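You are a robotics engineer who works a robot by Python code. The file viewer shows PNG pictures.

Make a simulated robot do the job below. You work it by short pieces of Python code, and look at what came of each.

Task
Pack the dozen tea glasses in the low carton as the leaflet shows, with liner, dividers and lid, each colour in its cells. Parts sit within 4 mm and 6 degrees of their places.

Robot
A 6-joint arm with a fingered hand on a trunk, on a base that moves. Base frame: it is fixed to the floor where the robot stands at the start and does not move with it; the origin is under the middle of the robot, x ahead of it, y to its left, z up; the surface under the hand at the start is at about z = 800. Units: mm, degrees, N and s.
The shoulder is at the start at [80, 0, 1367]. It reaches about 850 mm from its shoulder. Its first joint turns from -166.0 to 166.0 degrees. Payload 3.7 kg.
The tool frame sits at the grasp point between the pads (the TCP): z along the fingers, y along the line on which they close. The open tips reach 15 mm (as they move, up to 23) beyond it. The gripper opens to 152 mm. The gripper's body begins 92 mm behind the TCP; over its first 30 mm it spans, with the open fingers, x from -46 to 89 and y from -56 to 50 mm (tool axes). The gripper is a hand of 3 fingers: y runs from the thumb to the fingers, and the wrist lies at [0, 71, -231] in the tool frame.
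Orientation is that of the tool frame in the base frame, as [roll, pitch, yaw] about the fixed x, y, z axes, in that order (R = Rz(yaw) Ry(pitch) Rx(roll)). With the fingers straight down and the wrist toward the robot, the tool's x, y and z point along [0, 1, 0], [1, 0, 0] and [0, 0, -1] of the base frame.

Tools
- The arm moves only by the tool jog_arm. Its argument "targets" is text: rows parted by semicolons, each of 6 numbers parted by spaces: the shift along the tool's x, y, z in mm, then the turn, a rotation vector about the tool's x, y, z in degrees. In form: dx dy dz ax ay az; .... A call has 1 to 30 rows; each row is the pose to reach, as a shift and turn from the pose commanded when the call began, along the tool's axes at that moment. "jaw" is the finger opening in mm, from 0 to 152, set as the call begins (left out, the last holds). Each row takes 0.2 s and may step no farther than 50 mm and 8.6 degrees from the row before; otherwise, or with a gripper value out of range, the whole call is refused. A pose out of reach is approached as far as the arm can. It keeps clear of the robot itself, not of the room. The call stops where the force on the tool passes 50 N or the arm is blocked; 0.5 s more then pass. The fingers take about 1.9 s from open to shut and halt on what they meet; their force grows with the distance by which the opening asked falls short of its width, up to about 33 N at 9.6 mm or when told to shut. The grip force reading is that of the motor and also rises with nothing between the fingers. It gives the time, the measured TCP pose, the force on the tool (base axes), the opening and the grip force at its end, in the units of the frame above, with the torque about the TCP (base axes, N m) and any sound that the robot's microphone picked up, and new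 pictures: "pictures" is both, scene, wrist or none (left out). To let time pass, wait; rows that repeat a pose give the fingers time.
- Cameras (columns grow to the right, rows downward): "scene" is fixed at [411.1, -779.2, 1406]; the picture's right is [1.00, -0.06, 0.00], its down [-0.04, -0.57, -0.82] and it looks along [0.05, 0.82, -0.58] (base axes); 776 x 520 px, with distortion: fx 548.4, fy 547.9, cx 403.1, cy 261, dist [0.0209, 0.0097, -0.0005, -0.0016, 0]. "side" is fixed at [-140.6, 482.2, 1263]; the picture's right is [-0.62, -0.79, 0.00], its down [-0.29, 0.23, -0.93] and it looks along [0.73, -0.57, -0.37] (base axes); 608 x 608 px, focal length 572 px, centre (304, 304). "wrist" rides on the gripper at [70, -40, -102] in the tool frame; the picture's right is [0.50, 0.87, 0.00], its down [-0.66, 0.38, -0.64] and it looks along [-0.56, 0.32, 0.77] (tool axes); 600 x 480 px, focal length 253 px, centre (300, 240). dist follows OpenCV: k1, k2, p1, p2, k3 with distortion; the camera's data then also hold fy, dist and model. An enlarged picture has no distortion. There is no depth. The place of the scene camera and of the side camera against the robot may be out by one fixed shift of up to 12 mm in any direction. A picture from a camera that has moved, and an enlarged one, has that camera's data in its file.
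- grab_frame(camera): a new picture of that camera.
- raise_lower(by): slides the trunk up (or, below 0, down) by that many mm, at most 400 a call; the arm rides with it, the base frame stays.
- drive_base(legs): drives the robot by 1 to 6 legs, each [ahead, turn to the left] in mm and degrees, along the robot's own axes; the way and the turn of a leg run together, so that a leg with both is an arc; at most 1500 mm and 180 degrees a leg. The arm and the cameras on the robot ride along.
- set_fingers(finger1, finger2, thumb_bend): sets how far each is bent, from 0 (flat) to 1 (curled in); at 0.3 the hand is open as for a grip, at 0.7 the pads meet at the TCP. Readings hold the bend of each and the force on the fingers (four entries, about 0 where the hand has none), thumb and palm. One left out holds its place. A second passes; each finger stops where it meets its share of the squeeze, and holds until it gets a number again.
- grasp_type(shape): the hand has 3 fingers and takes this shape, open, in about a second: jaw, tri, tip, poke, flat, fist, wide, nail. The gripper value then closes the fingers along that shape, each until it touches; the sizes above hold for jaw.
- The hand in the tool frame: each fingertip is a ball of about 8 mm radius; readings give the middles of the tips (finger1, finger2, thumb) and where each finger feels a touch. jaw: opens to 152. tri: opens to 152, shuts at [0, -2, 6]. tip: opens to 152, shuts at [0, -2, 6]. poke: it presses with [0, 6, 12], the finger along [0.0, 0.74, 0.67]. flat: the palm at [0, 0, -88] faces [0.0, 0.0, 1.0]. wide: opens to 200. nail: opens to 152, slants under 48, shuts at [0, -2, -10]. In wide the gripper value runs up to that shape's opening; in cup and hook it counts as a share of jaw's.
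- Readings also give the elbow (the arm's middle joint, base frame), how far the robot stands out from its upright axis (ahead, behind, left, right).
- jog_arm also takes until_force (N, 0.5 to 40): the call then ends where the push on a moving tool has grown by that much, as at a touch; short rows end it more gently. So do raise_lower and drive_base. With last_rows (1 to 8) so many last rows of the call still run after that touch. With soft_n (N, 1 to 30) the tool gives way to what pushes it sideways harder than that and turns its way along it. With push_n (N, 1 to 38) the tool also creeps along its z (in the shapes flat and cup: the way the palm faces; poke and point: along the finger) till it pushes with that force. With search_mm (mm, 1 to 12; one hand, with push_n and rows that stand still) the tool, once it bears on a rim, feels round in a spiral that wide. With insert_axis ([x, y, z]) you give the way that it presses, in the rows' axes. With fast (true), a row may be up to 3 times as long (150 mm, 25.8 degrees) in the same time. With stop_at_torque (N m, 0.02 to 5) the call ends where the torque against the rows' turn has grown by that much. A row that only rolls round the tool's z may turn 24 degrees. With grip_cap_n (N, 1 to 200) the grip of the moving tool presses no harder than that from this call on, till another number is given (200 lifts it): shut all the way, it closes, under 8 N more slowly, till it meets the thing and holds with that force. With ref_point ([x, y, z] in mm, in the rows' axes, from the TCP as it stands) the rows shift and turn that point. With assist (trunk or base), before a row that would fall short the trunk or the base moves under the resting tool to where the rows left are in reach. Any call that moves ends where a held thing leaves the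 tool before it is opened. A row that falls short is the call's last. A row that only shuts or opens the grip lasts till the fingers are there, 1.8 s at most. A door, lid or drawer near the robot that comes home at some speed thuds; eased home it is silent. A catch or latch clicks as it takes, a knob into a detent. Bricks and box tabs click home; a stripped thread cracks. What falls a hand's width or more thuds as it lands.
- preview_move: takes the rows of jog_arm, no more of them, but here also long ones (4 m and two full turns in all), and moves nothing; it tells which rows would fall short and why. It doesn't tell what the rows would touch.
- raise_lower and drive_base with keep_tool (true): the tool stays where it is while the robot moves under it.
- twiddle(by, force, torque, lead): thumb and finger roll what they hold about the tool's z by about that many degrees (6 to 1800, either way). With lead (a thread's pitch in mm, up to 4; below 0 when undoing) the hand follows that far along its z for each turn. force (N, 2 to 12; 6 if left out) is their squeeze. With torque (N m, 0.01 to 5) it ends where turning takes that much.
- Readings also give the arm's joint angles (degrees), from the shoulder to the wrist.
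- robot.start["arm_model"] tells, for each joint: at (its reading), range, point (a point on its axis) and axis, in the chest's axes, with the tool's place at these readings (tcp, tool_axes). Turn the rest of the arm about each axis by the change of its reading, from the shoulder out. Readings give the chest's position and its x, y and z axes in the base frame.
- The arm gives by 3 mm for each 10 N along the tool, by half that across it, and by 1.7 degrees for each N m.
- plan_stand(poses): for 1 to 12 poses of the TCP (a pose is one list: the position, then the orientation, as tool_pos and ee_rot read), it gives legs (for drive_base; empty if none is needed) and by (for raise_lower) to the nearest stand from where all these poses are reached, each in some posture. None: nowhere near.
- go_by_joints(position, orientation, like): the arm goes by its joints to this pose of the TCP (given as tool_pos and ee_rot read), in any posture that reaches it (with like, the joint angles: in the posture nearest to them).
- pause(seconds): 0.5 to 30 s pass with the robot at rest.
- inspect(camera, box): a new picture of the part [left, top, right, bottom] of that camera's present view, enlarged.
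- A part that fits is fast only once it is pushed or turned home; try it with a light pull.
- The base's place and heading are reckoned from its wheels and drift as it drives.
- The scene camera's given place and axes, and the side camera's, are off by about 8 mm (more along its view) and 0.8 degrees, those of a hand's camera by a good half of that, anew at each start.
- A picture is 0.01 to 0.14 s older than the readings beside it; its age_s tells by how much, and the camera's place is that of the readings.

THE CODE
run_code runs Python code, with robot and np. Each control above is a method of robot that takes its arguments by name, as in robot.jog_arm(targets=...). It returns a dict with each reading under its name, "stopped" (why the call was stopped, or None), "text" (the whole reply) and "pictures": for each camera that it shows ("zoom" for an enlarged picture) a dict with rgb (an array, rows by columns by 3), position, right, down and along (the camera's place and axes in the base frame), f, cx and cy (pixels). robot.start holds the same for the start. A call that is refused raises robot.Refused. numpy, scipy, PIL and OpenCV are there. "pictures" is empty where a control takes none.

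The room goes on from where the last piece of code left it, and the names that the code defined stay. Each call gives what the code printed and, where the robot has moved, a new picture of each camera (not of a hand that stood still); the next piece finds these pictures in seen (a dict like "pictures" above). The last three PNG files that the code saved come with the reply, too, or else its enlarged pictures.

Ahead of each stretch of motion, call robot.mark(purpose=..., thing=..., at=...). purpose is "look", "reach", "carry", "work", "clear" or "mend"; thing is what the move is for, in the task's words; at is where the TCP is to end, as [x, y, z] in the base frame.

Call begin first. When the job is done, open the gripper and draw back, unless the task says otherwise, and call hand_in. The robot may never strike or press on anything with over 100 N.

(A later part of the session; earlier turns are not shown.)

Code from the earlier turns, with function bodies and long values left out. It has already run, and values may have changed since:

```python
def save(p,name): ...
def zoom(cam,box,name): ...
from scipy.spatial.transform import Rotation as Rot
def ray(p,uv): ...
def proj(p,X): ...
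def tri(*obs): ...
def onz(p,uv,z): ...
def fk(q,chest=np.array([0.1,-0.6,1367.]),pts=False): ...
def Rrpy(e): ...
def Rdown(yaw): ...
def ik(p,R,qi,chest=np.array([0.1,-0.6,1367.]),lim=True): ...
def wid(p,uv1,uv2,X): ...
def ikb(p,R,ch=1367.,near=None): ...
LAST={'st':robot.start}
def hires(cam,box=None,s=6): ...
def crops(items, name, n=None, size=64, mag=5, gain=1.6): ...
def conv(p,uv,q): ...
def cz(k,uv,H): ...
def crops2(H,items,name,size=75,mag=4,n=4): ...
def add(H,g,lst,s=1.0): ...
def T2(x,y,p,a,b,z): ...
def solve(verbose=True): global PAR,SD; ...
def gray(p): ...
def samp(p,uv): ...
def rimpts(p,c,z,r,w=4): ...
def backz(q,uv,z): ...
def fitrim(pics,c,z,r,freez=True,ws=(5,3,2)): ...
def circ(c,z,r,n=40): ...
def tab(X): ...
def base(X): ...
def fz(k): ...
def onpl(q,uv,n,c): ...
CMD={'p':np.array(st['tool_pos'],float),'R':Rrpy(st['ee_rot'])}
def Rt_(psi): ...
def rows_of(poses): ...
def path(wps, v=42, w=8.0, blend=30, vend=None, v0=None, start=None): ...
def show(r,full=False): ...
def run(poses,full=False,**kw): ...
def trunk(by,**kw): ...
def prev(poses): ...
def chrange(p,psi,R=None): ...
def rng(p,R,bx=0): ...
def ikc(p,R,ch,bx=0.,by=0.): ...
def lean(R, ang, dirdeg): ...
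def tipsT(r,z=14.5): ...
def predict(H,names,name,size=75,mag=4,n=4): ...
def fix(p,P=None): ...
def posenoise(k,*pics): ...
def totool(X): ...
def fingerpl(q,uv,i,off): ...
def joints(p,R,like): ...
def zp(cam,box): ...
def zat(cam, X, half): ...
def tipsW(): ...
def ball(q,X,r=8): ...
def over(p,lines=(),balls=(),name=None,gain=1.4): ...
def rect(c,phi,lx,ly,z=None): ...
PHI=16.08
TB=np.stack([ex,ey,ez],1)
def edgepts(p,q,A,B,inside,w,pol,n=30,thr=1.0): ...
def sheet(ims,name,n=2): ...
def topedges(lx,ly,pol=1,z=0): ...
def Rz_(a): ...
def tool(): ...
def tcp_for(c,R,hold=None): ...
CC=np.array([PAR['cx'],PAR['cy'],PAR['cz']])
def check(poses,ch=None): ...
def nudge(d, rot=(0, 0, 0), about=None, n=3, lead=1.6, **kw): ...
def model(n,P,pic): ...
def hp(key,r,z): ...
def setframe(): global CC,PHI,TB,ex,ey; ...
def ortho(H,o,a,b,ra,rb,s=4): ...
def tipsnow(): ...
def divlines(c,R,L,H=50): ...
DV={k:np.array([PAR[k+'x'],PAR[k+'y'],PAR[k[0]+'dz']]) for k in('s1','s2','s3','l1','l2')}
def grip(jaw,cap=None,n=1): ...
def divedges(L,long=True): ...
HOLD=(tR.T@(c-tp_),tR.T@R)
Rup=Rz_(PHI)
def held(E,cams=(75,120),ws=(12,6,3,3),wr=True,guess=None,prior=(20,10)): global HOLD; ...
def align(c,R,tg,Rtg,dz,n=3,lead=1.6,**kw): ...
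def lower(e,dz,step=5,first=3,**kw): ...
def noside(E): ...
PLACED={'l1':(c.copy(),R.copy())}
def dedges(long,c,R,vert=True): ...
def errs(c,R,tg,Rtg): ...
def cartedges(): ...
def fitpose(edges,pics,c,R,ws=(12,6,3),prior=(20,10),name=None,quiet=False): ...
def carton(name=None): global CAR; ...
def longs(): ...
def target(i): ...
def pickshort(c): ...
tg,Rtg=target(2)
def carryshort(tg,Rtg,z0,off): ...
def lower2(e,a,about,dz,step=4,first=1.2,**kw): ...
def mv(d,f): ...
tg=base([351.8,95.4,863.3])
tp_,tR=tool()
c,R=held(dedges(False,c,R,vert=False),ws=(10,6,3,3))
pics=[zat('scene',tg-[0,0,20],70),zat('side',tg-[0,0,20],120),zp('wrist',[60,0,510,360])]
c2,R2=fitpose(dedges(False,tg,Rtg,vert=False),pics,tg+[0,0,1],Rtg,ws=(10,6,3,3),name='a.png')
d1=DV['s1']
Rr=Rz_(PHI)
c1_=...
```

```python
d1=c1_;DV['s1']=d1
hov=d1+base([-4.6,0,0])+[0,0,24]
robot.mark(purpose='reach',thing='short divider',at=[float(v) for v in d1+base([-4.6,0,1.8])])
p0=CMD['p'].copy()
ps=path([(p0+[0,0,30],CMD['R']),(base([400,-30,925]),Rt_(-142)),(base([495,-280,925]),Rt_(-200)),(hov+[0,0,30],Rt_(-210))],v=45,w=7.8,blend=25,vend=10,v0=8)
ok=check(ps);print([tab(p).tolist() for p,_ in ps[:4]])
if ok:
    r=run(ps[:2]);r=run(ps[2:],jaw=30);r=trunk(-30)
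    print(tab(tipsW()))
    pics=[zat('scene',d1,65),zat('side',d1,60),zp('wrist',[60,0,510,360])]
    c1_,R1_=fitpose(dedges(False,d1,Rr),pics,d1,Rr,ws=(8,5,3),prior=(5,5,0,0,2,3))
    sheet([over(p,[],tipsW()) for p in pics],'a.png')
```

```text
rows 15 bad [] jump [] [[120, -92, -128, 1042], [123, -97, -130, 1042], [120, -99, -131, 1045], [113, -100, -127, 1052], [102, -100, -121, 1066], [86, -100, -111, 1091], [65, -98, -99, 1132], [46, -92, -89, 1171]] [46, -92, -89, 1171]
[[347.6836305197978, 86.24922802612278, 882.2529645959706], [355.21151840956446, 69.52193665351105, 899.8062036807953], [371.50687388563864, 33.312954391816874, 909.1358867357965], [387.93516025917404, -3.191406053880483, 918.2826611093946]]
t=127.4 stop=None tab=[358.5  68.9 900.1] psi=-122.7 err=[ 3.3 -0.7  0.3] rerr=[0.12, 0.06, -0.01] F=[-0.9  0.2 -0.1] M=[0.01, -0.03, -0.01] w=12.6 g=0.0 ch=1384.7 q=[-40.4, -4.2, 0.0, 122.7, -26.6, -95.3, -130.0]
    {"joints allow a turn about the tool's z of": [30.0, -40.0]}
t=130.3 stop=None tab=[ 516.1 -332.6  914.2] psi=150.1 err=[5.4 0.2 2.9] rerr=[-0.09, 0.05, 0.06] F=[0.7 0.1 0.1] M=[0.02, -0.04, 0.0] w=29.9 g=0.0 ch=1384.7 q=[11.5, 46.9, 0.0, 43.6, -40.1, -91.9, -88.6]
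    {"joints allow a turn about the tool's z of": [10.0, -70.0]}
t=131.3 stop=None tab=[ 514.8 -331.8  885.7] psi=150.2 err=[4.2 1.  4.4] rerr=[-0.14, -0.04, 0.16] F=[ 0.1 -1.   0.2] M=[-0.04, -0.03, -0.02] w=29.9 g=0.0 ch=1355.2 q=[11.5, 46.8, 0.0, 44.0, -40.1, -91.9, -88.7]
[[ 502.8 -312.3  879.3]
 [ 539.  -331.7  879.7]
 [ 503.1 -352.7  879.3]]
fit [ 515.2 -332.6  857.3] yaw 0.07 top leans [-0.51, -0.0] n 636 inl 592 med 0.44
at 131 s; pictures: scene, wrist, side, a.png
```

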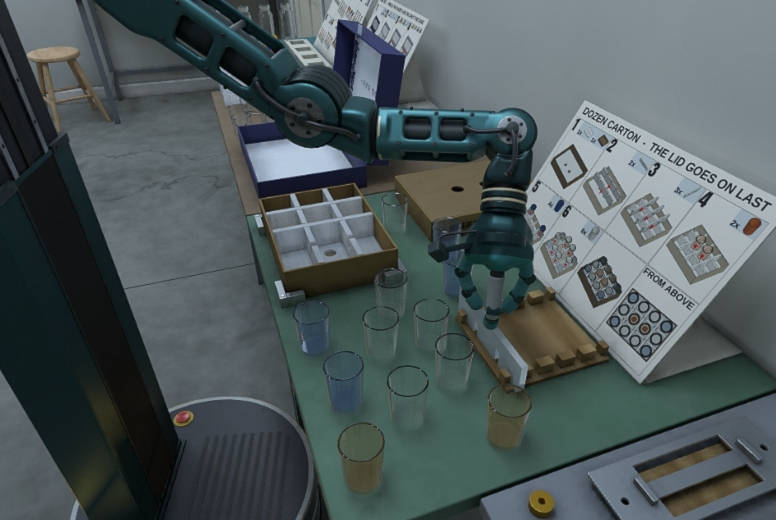

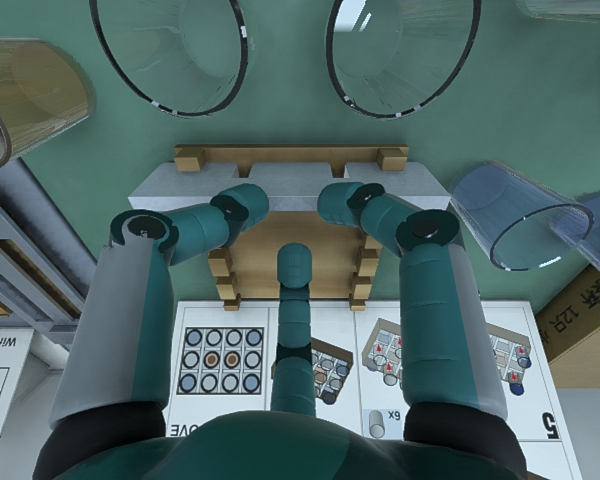

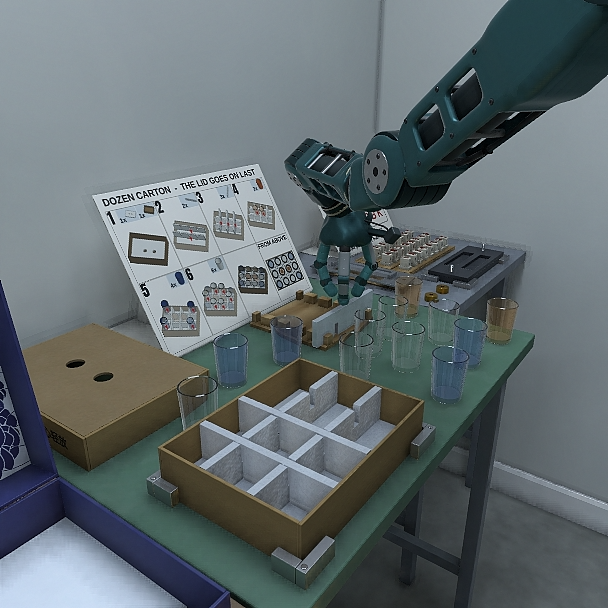

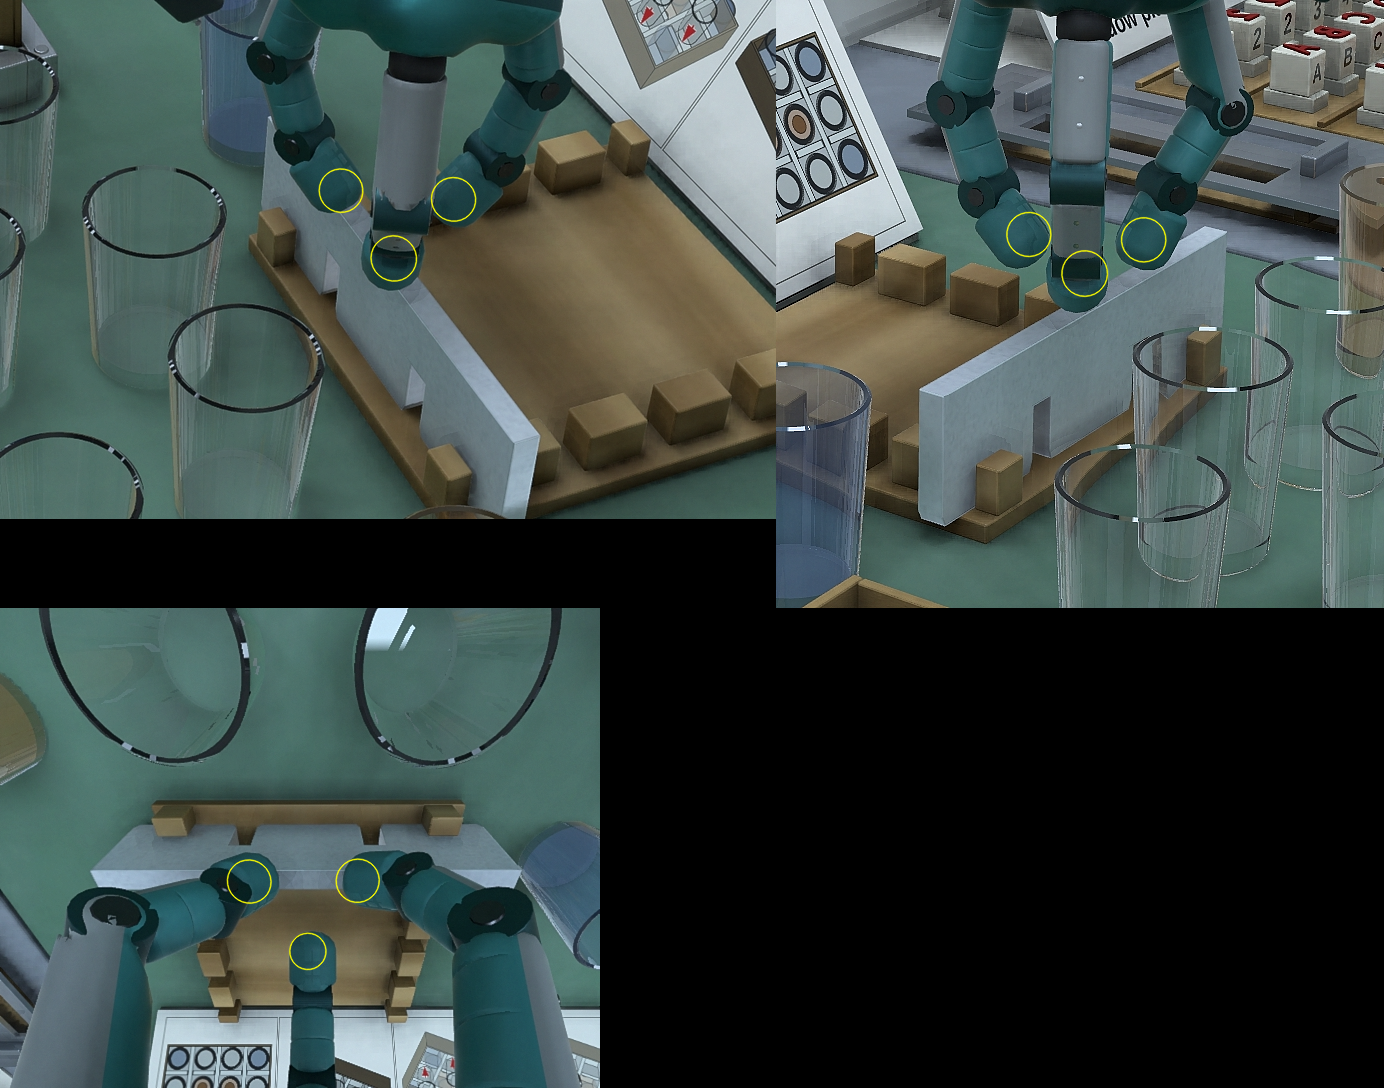

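```python
CMD['p']=np.array(LAST['st']['tool_pos'],float)
pickshort(d1)
gpT={'a1':(461,-481),'a2':(273,-474),'b1':(559,-73),'b2':(534,-181),'b3':(271,-233),'b4':(286,-353),'c1':(503,50),'c2':(408,-195),'c3':(362,-280),'c4':(438,-289),'c5':(437,-372),'c6':(355,-408)}
for k,v in gpT.items():
    print(k,[(psi,rng((*v,871),Rt_(psi))) for psi in(-240,-210,-180,-150,-120)],rng((*v,962),Rt_(-180)))
for ix in(-1,0,1):
    for iy in(-1.5,-.5,.5,1.5):
        v=(351.8+ix*67.8,27.5+iy*67.8)
        print(ix,iy,[(psi,rng((*v,885),Rt_(psi))) for psi in(-210,-180,-150,-120,-90)],rng((*v,965),Rt_(-150)))
```

```text
[ -4.2  -1.  -26.6]
t=132.8 stop=None tab=[ 512.2 -333.1  859.3] psi=150.2 err=[ 1.5 -0.3  0.2] rerr=[-0.14, -0.04, 0.16] F=[-0.2 -0.1 -0.5] M=[0.0, -0.03, 0.0] w=29.9 g=0.1 ch=1355.3 q=[11.8, 46.9, 0.0, 38.0, -40.2, -87.2, -85.1]
    {"joints allow a turn about the tool's z of": [10.0, -70.0]}
t=133.9 stop=None tab=[ 512.3 -333.2  859.2] psi=150.3 err=[ 1.6 -0.4  0.1] rerr=[-0.19, -0.12, 0.26] F=[-0.2 -0.3 -0.1] M=[-0.01, -0.02, 0.02] w=16.8 g=8.2 ch=1355.3 q=[11.8, 46.9, 0.0, 37.8, -40.2, -87.1, -85.0]
    {'mean force': [-0.13, -0.07, -0.14], 'touch': [[5.5, 8.7, 5.0], [-8.7, 4.9, 6.1], [-5.8, -9.8, 4.2]], "joints allow a turn about the tool's z of": [10.0, -70.0]}
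    bend [0.69, 0.66, 0.66] ff [4.6, 7.7, 0.0, 0.0, 2.8, 0.1] tips [[9.5, 5.4, 3.9], [-14.4, 8.1, 5.9], [-0.5, -13.1, 4.3]]
[[ 506.7 -323.8  855.3]
 [ 528.8 -333.3  853.3]
 [ 506.2 -344.8  854.9]]
a1 [(-240, None), (-210, (1054, 1279, -98)), (-180, (1054, 1359, -121)), (-150, (1199, 1394, -161)), (-120, (1054, 1384, 146))] (1054, 1449, -122)
a2 [(-240, (1249, 1454, -75)), (-210, (1149, 1479, -102)), (-180, (1104, 1479, -141)), (-150, (1449, 1479, 169)), (-120, (1119, 1479, 122))] (1194, 1479, -150)
b1 [(-240, (1364, 1364, -34)), (-210, (1349, 1409, -56)), (-180, (1259, 1464, -73)), (-150, (1159, 1479, -103)), (-120, (1114, 1479, -140))] (1349, 1479, -90)
b2 [(-240, (1369, 1384, -44)), (-210, (1319, 1434, -65)), (-180, (1209, 1479, -84)), (-150, (1134, 1479, -118)), (-120, (1254, 1479, -161))] (1299, 1479, -102)
b3 [(-240, (1439, 1479, -69)), (-210, (1334, 1479, -92)), (-180, (1254, 1479, -119)), (-150, (1254, 1479, -158)), (-120, (1249, 1479, 151))] (1344, 1479, -130)
b4 [(-240, (1359, 1479, -76)), (-210, (1254, 1479, -102)), (-180, (1199, 1479, -133)), (-150, None), (-120, (1194, 1479, 139))] (1289, 1479, -142)
c1 [(-240, (1434, 1439, -18)), (-210, (1424, 1464, -41)), (-180, (1359, 1479, -66)), (-150, (1254, 1479, -93)), (-120, (1179, 1479, -123))] (1449, 1479, -81)
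c2 [(-240, (1454, 1479, -52)), (-210, (1369, 1479, -77)), (-180, (1264, 1479, -102)), (-150, (1209, 1479, -132)), (-120, None)] (1359, 1479, -114)
c3 [(-240, (1414, 1479, -63)), (-210, (1309, 1479, -88)), (-180, (1224, 1479, -115)), (-150, (1194, 1479, -152)), (-120, (1259, 1479, 161))] (1319, 1479, -127)
c4 [(-240, (1384, 1464, -53)), (-210, (1289, 1479, -78)), (-180, (1194, 1479, -107)), (-150, (1149, 1479, -143)), (-120, (1469, 1479, 169))] (1284, 1479, -120)
c5 [(-240, (1314, 1399, -63)), (-210, (1209, 1454, -81)), (-180, (1119, 1479, -109)), (-150, (1109, 1479, -152)), (-120, (1154, 1479, 155))] (1209, 1479, -125)
c6 [(-240, (1309, 1459, -65)), (-210, (1204, 1479, -92)), (-180, (1134, 1479, -125)), (-150, (1479, 1479, -170)), (-120, (1124, 1479, 141))] (1229, 1479, -137)
-1 -1.5 [(-210, (1479, 1479, -66)), (-180, (1374, 1479, -87)), (-150, (1319, 1479, -111)), (-120, (1339, 1479, -150)), (-90, (1339, 1479, 154))] (1399, 1479, -122)
-1 -0.5 [(-210, None), (-180, (1444, 1479, -74)), (-150, (1334, 1479, -95)), (-120, (1334, 1479, -123)), (-90, None)] (1414, 1479, -107)
-1 0.5 [(-210, None), (-180, None), (-150, (1394, 1479, -84)), (-120, (1304, 1479, -107)), (-90, (1329, 1479, -141))] (1474, 1479, -96)
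-1 1.5 [(-210, None), (-180, None), (-150, (1439, 1479, -76)), (-120, (1329, 1479, -98)), (-90, (1284, 1479, -126))] None
0 -1.5 [(-210, (1474, 1479, -66)), (-180, (1374, 1479, -89)), (-150, (1284, 1479, -114)), (-120, (1274, 1479, -149)), (-90, (1304, 1479, 162))] (1364, 1479, -124)
0 -0.5 [(-210, None), (-180, (1424, 1479, -78)), (-150, (1319, 1479, -101)), (-120, (1264, 1479, -130)), (-90, None)] (1399, 1479, -112)
0 0.5 [(-210, None), (-180, (1464, 1479, -68)), (-150, (1359, 1479, -91)), (-120, (1274, 1479, -116)), (-90, (1264, 1479, -153))] (1439, 1479, -103)
0 1.5 [(-210, None), (-180, None), (-150, (1394, 1479, -82)), (-120, (1294, 1479, -107)), (-90, (1244, 1479, -137))] (1474, 1479, -94)
1 -1.5 [(-210, (1459, 1479, -64)), (-180, (1354, 1479, -88)), (-150, (1264, 1479, -114)), (-120, (1224, 1479, -148)), (-90, (1384, 1479, 167))] (1344, 1479, -124)
1 -0.5 [(-210, None), (-180, (1399, 1479, -79)), (-150, (1294, 1479, -104)), (-120, (1239, 1479, -134)), (-90, None)] (1374, 1479, -114)
1 0.5 [(-210, None), (-180, (1434, 1479, -70)), (-150, (1324, 1479, -94)), (-120, (1249, 1479, -122)), (-90, (1249, 1479, -159))] (1404, 1479, -106)
1 1.5 [(-210, None), (-180, (1449, 1479, -61)), (-150, (1354, 1479, -86)), (-120, (1259, 1479, -112)), (-90, (1214, 1479, -145))] (1434, 1479, -97)
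at 134 s; pictures: scene, wrist, side
```

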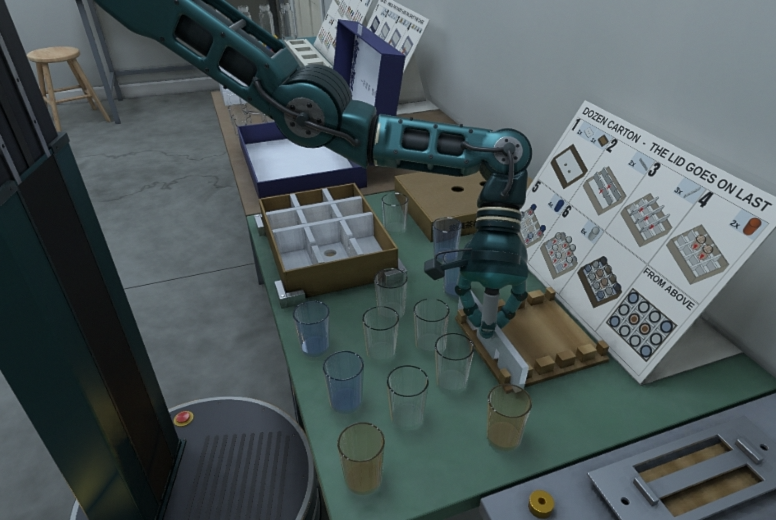

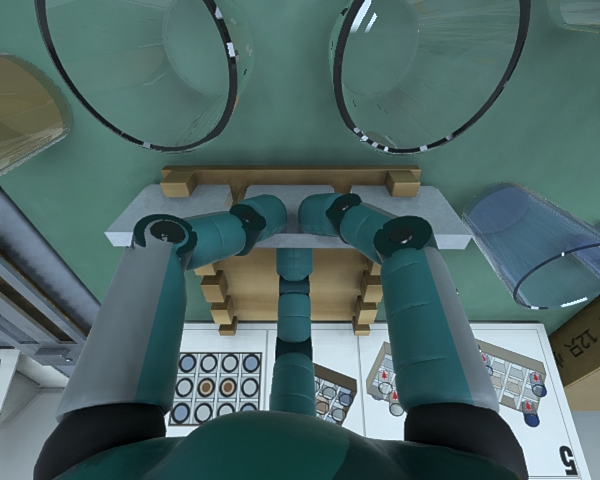

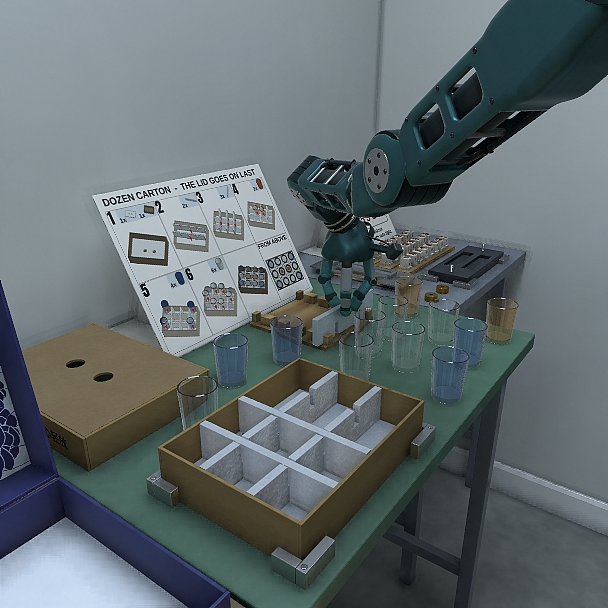

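```python
robot.mark(purpose='carry',thing='short divider',at=[float(v) for v in base([350.5,-49,865.5])])
tp_,tR=tool();HOLD=(tR.T@(d1-tp_),tR.T@Rr)
r=trunk(82)
tp_,tR=tool();c,R=tp_+tR@HOLD[0],tR@HOLD[1]
c,R=held(dedges(False,c,R),ws=(14,8,4,3))
PLACED['l1']=(base([385.8,27.4,863.3]),Rz_(PHI-0.5));PLACED['l2']=(base([317.9,27.5,863.3]),Rz_(PHI-0.5))
XS=longs();print(np.round(XS,1).tolist());cc,Rc=carton();print(tab(cc))
pics=[zat('scene',CC,62),zat('side',CC,130)]
for k in('s2','s3'):
    c_,R_=PLACED[k];yaw=np.degrees(np.arctan2(R_[1,0],R_[0,0]))
    PLACED[k]=fitpose(dedges(False,c_,R_,vert=False),pics,c_*[1,1,0]+[0,0,863.3],Rz_(yaw),ws=(5,3,3),prior=(5,5,0,0,0,3))
Ls=[np.array([PLACED[k][0]+PLACED[k][1]@np.array(e_[0],float),PLACED[k][0]+PLACED[k][1]@np.array(e_[1],float)]) for k in PLACED for e_ in dedges(k[0]=='l',*PLACED[k],vert=False)]
sheet([over(p,Ls) for p in pics],'b.png')
```

```text
t=135.4 stop=None tab=[ 511.1 -333.6  939. ] psi=150.3 err=[ 0.4 -0.9 -2.1] rerr=[-0.22, 0.01, 0.26] F=[-0.3  0.9 -0.1] M=[-0.02, 0.01, -0.01] w=16.4 g=7.6 ch=1437.2 q=[11.8, 47.2, 0.0, 37.2, -40.2, -86.8, -84.8]
    {'touch': [[5.4, 8.6, 5.2], [-8.9, 4.7, 4.9], [-5.7, -10.6, 3.9]]}
fit [ 516.  -333.7  939.9] yaw -0.31 top leans [2.86, -1.14] n 625 inl 537 med 0.28
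fit [385.5  27.4 863.3] yaw 0.0 top leans [0.0, 0.0] n 600 inl 592 med 0.24
fit [317.2  27.4 863.3] yaw -0.44 top leans [0.0, 0.0] n 600 inl 581 med 0.24
[[[316.6, -40.4, 863.3], [385.5, -40.4, 863.3]], [[317.2, 27.4, 863.3], [385.5, 27.4, 863.3]], [[317.7, 95.2, 863.3], [385.5, 95.2, 863.3]]]
fit [351.7  26.7 863.4] yaw 0.06 top leans [0.0, 0.0] n 238 inl 238 med 0.21
[351.7  26.6 862.8]
fit [351.1  95.6 863.3] yaw 90.12 top leans [0.0, 0.0] n 360 inl 360 med 0.01
fit [351.8  26.8 863.3] yaw 89.95 top leans [0.0, 0.0] n 360 inl 360 med 0.23
at 135 s; pictures: scene, wrist, side, a.png, b.png
```

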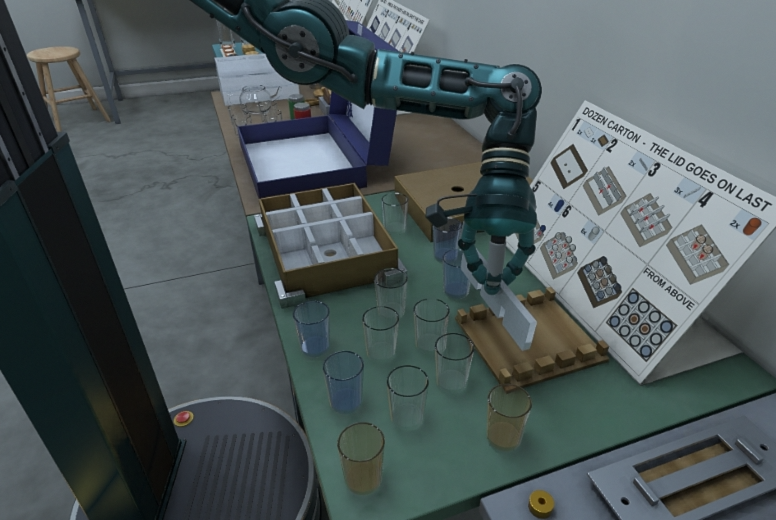

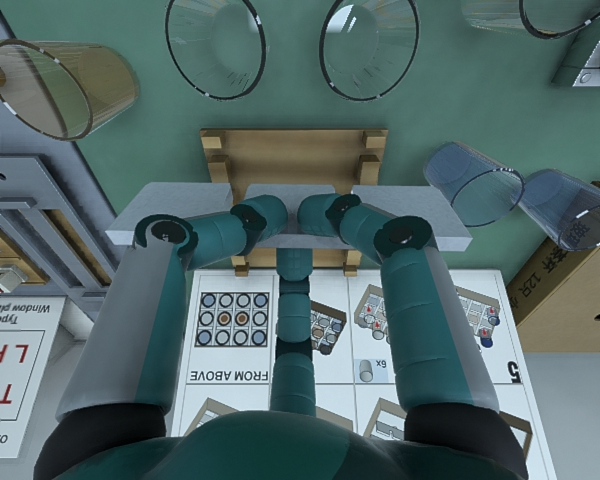

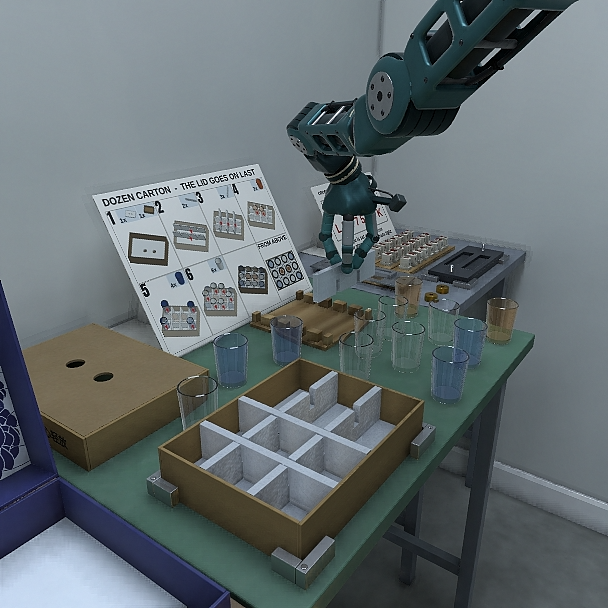

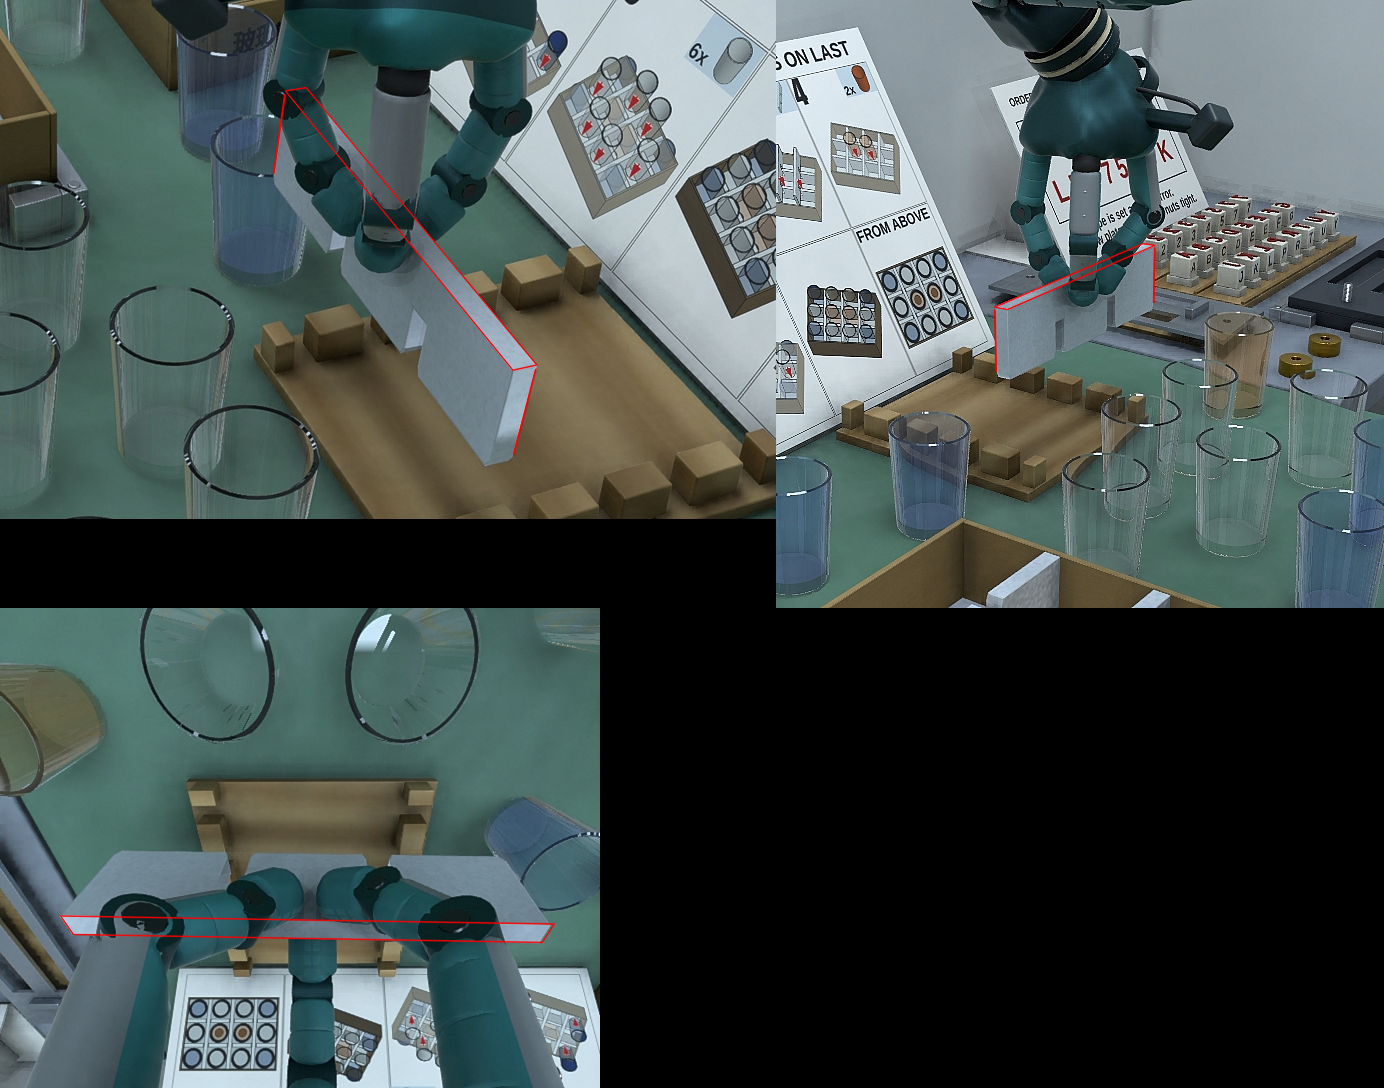

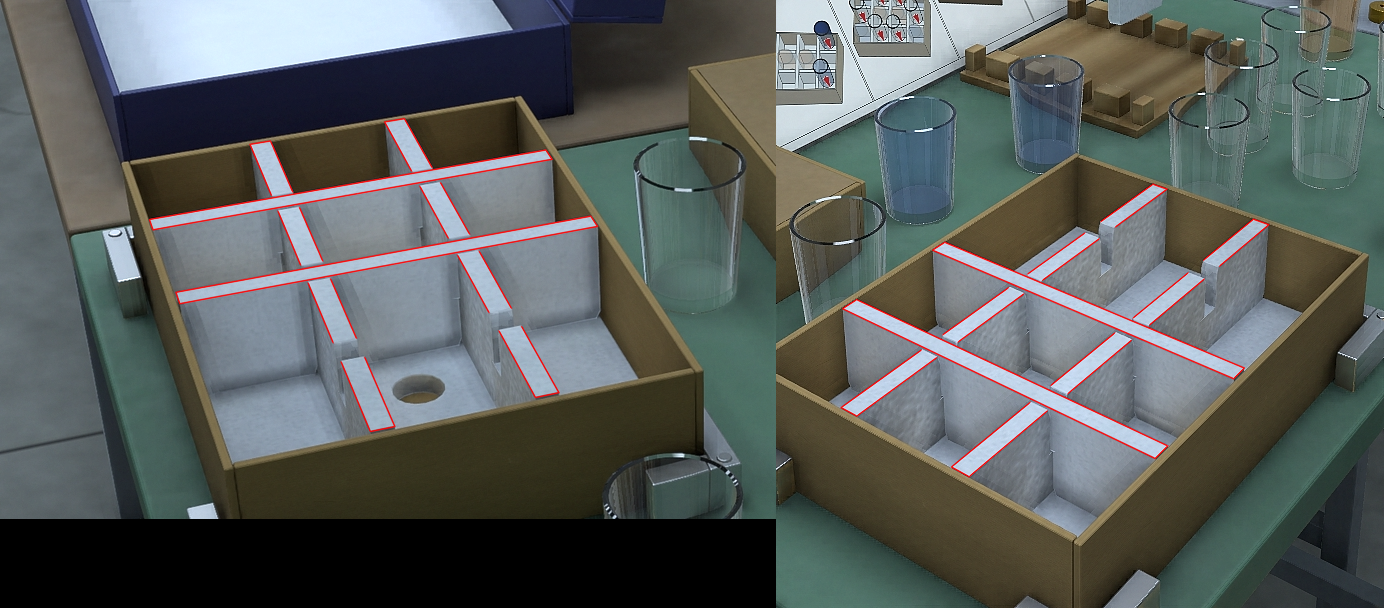

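```python
tg=base([351.2,-40.4,863.3]);Rtg=Rz_(PHI+90)
ps=carryshort(tg,Rtg,942,[-3,0,0])
if check(ps):
    r=run(ps)
    tp_,tR=tool();c,R=tp_+tR@HOLD[0],tR@HOLD[1];print(tab(c))
    c,R=held(dedges(False,c,R),ws=(12,6,3,3));e,a=errs(c,R,tg,Rtg)
```

```text
rows 15 bad [] jump [] [[47, -89, -90, 1209], [70, -91, -103, 1159], [87, -90, -113, 1129], [99, -88, -122, 1111], [110, -84, -133, 1098], [119, -80, -142, 1094], [124, -76, -150, 1096], [124, -72, -149, 1098]] [124, -72, -149, 1098]
t=138.9 stop=None tab=[347.9 -45.7 914.9] psi=-119.2 err=[-0.3 -0.5 -3.3] rerr=[-0.05, 0.22, 0.18] F=[-0.4 -0.3 -0.1] M=[-0.03, -0.0, 0.01] w=16.5 g=7.9 ch=1437.2 q=[-16.2, -15.1, 0.0, 122.9, -16.9, -71.7, -149.6]
    {'touch': [[3.6, 9.6, 4.5], [-8.7, 4.8, 5.4], [-5.5, -9.2, 4.4]], "joints allow a turn about the tool's z of": [70.0, -10.0]}
[347.9 -40.9 916. ]
fit [352.  -37.6 915. ] yaw 90.04 top leans [0.43, 1.6] n 648 inl 570 med 0.25
to go [ -0.8  -2.8 -51.7] [1.6, -0.43, -0.03]
at 139 s; pictures: scene, wrist, side, a.png
```

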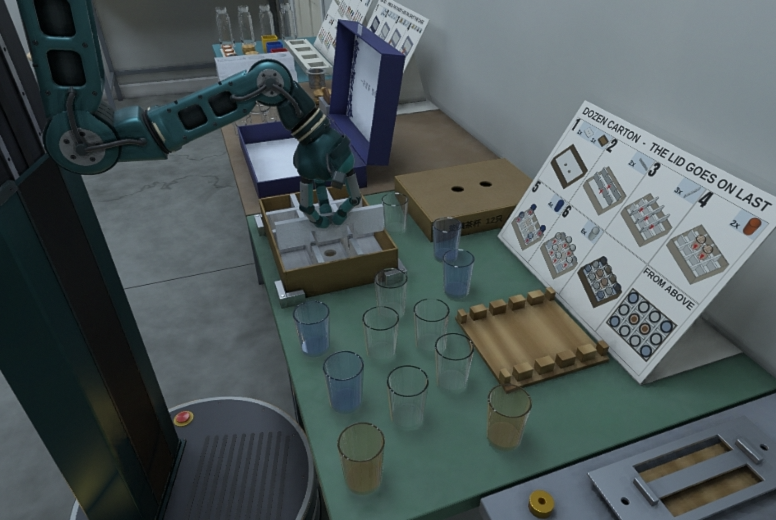

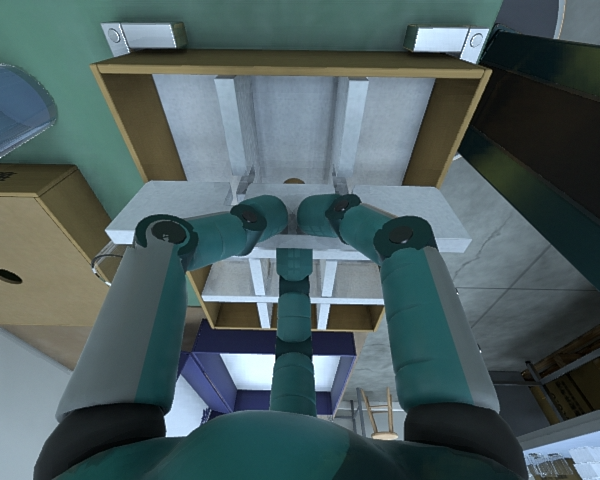

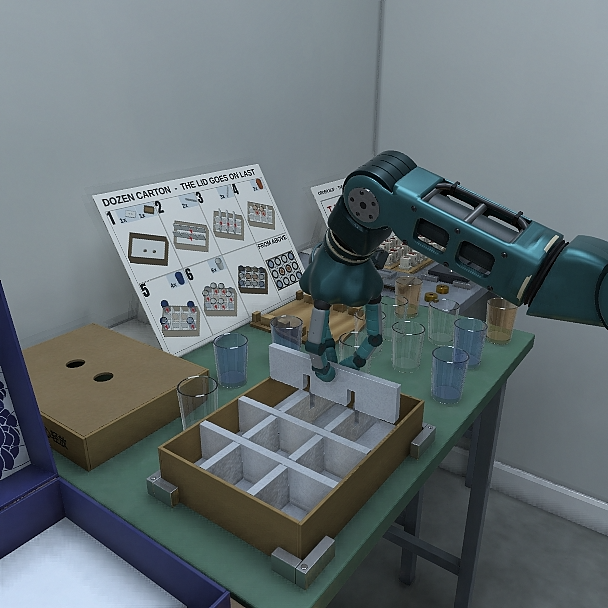

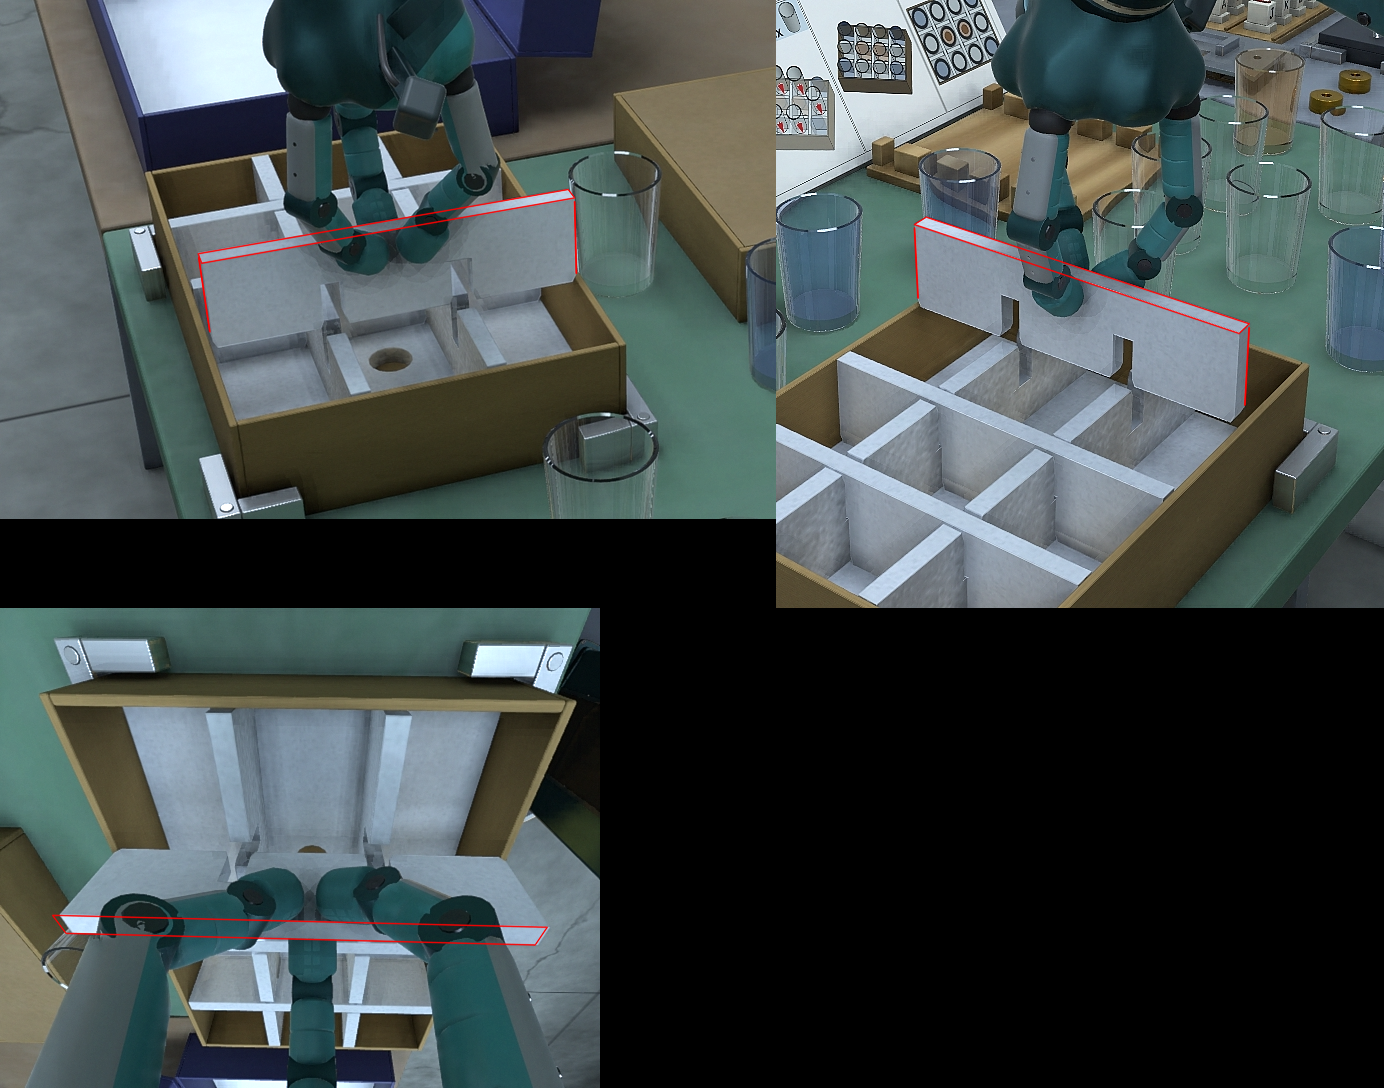

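```python
c,R=held(dedges(False,c,R),ws=(4,3),wr=False);e,a=errs(c,R,tg,Rtg)
p0,R0=CMD['p'].copy(),CMD['R'].copy()
Rr_=Rot.from_rotvec(TB@np.radians(a)).as_matrix()
ps=[(c+Rr_@(p0-c)+base([e[0]*0.8,e[1],-z]),Rr_@R0) for z in (0,0.7,3.5,7)]
r=run(ps,full=True,until_force=2.5)
tp_,tR=tool();c,R=tp_+tR@HOLD[0],tR@HOLD[1];print(tab(c))
c,R=held(dedges(False,c,R),ws=(8,4,3),wr=False);e,a=errs(c,R,tg,Rtg)
```

```text
fit [352.  -37.6 915. ] yaw 90.04 top leans [0.41, 1.73] n 562 inl 482 med 0.24
to go [ -0.8  -2.8 -51.7] [1.73, -0.41, -0.04]
t=140.0 stop=None tab=[347.6 -49.  909.5] psi=-119.3 err=[ 0.1 -0.8 -1.4] rerr=[-0.28, 0.01, 0.13] F=[0.  0.5 1. ] M=[-0.0, 0.02, -0.01] w=16.5 g=8.1 ch=1437.2 q=[-13.5, -15.8, 0.0, 122.3, -14.2, -69.4, -151.1]
    {'touch': [[4.8, 9.1, 3.9], [-8.0, 4.6, 5.2], [-6.1, -8.6, 3.5]], "joints allow a turn about the tool's z of": [70.0, -10.0]}
    bend [0.69, 0.66, 0.66] ff [4.7, 7.8, 0.0, 0.1, 3.0, 0.0] tips [[9.5, 5.4, 3.9], [-14.4, 8.1, 5.9], [-0.5, -13.1, 4.3]]
[351.7 -40.8 909.9]
fit [351.1 -41.1 910. ] yaw 89.93 top leans [-0.1, 0.4] n 559 inl 480 med 0.23
to go [  0.1   0.7 -46.7] [0.4, 0.1, 0.07]
at 140 s; pictures: scene, wrist, side, a.png
```

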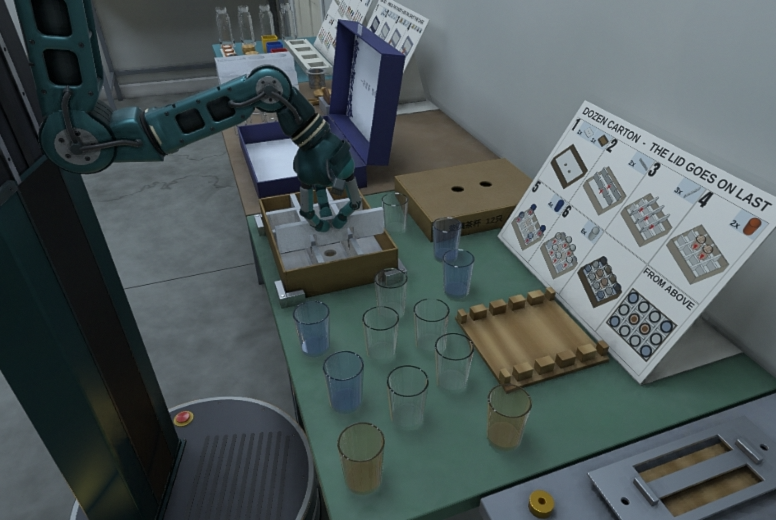

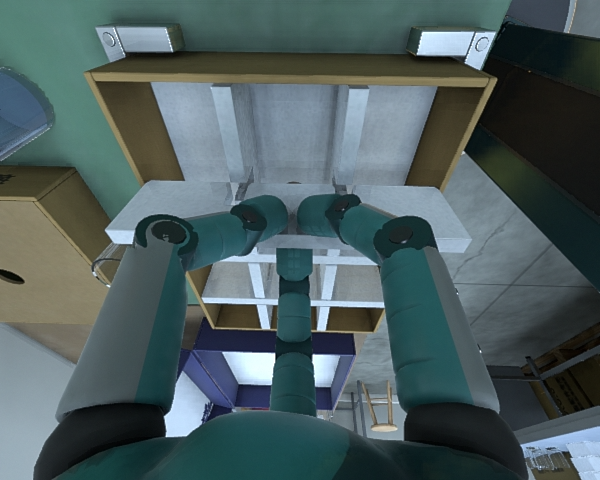

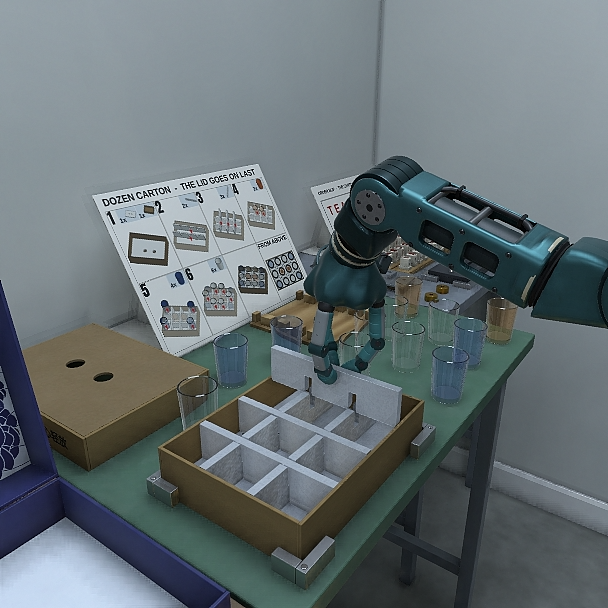

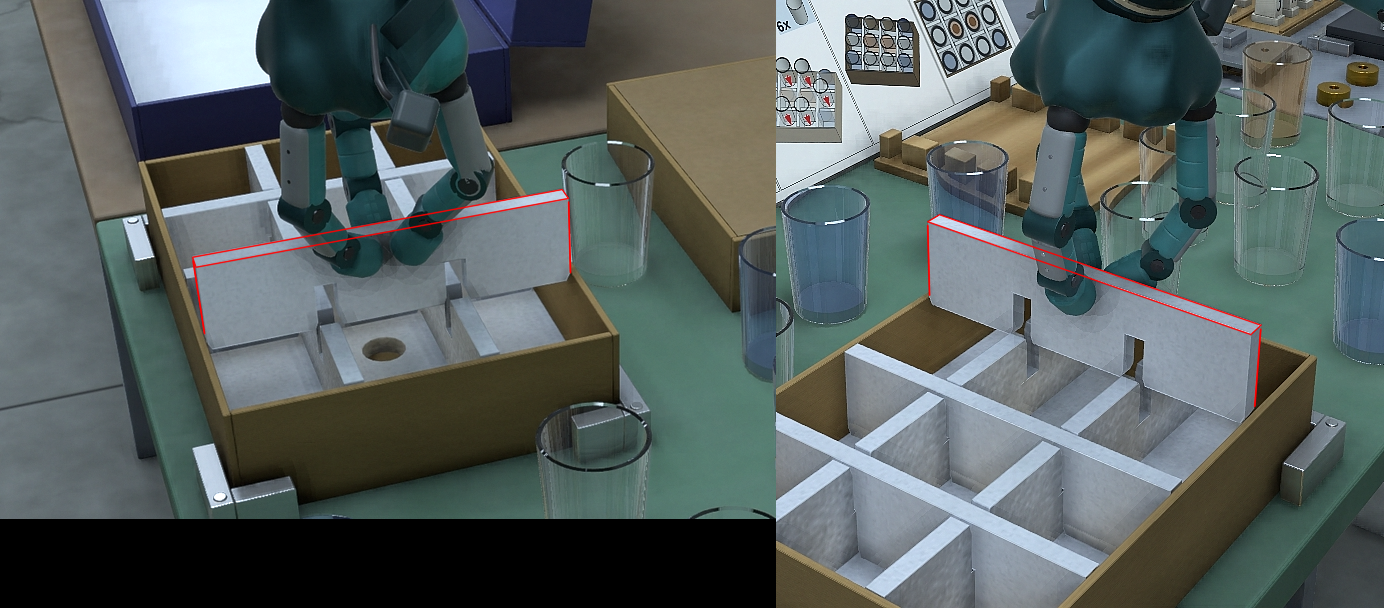

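```python
r=lower2([0.2,0.7],[0.2,0,0],c,43.3,step=4.5,first=2,full=True,until_force=3)
tp_,tR=tool();c,R=tp_+tR@HOLD[0],tR@HOLD[1]
c,R=held(dedges(False,c,R,vert=False),ws=(10,6,3,3),wr=False);e,a=errs(c,R,tg,Rtg)
```

```text
t=142.7 stop=None tab=[348.5 -49.  866.6] psi=-119.3 err=[ 0.8 -1.5 -1. ] rerr=[-0.48, 0.01, 0.13] F=[ 0.4 -0.1  0.7] M=[0.04, -0.01, 0.03] w=16.5 g=8.4 ch=1437.2 q=[-13.4, -16.2, 0.0, 113.4, -15.2, -60.4, -148.7]
    {'touch': [[3.9, 8.5, 4.1], [-9.2, 4.5, 4.5], [-5.0, -9.2, 3.3]], "joints allow a turn about the tool's z of": [80.0, -10.0]}
    bend [0.7, 0.66, 0.66] ff [4.8, 7.8, 0.0, 0.0, 3.1, 0.0] tips [[9.5, 5.4, 3.9], [-14.4, 8.1, 5.9], [-0.5, -13.1, 4.3]]
fit [351.9 -41.4 868. ] yaw 89.86 top leans [-0.01, 0.62] n 328 inl 311 med 0.25
to go [-0.7  1.  -4.7] [0.62, 0.01, 0.14]
at 143 s; pictures: scene, wrist, side, a.png
```

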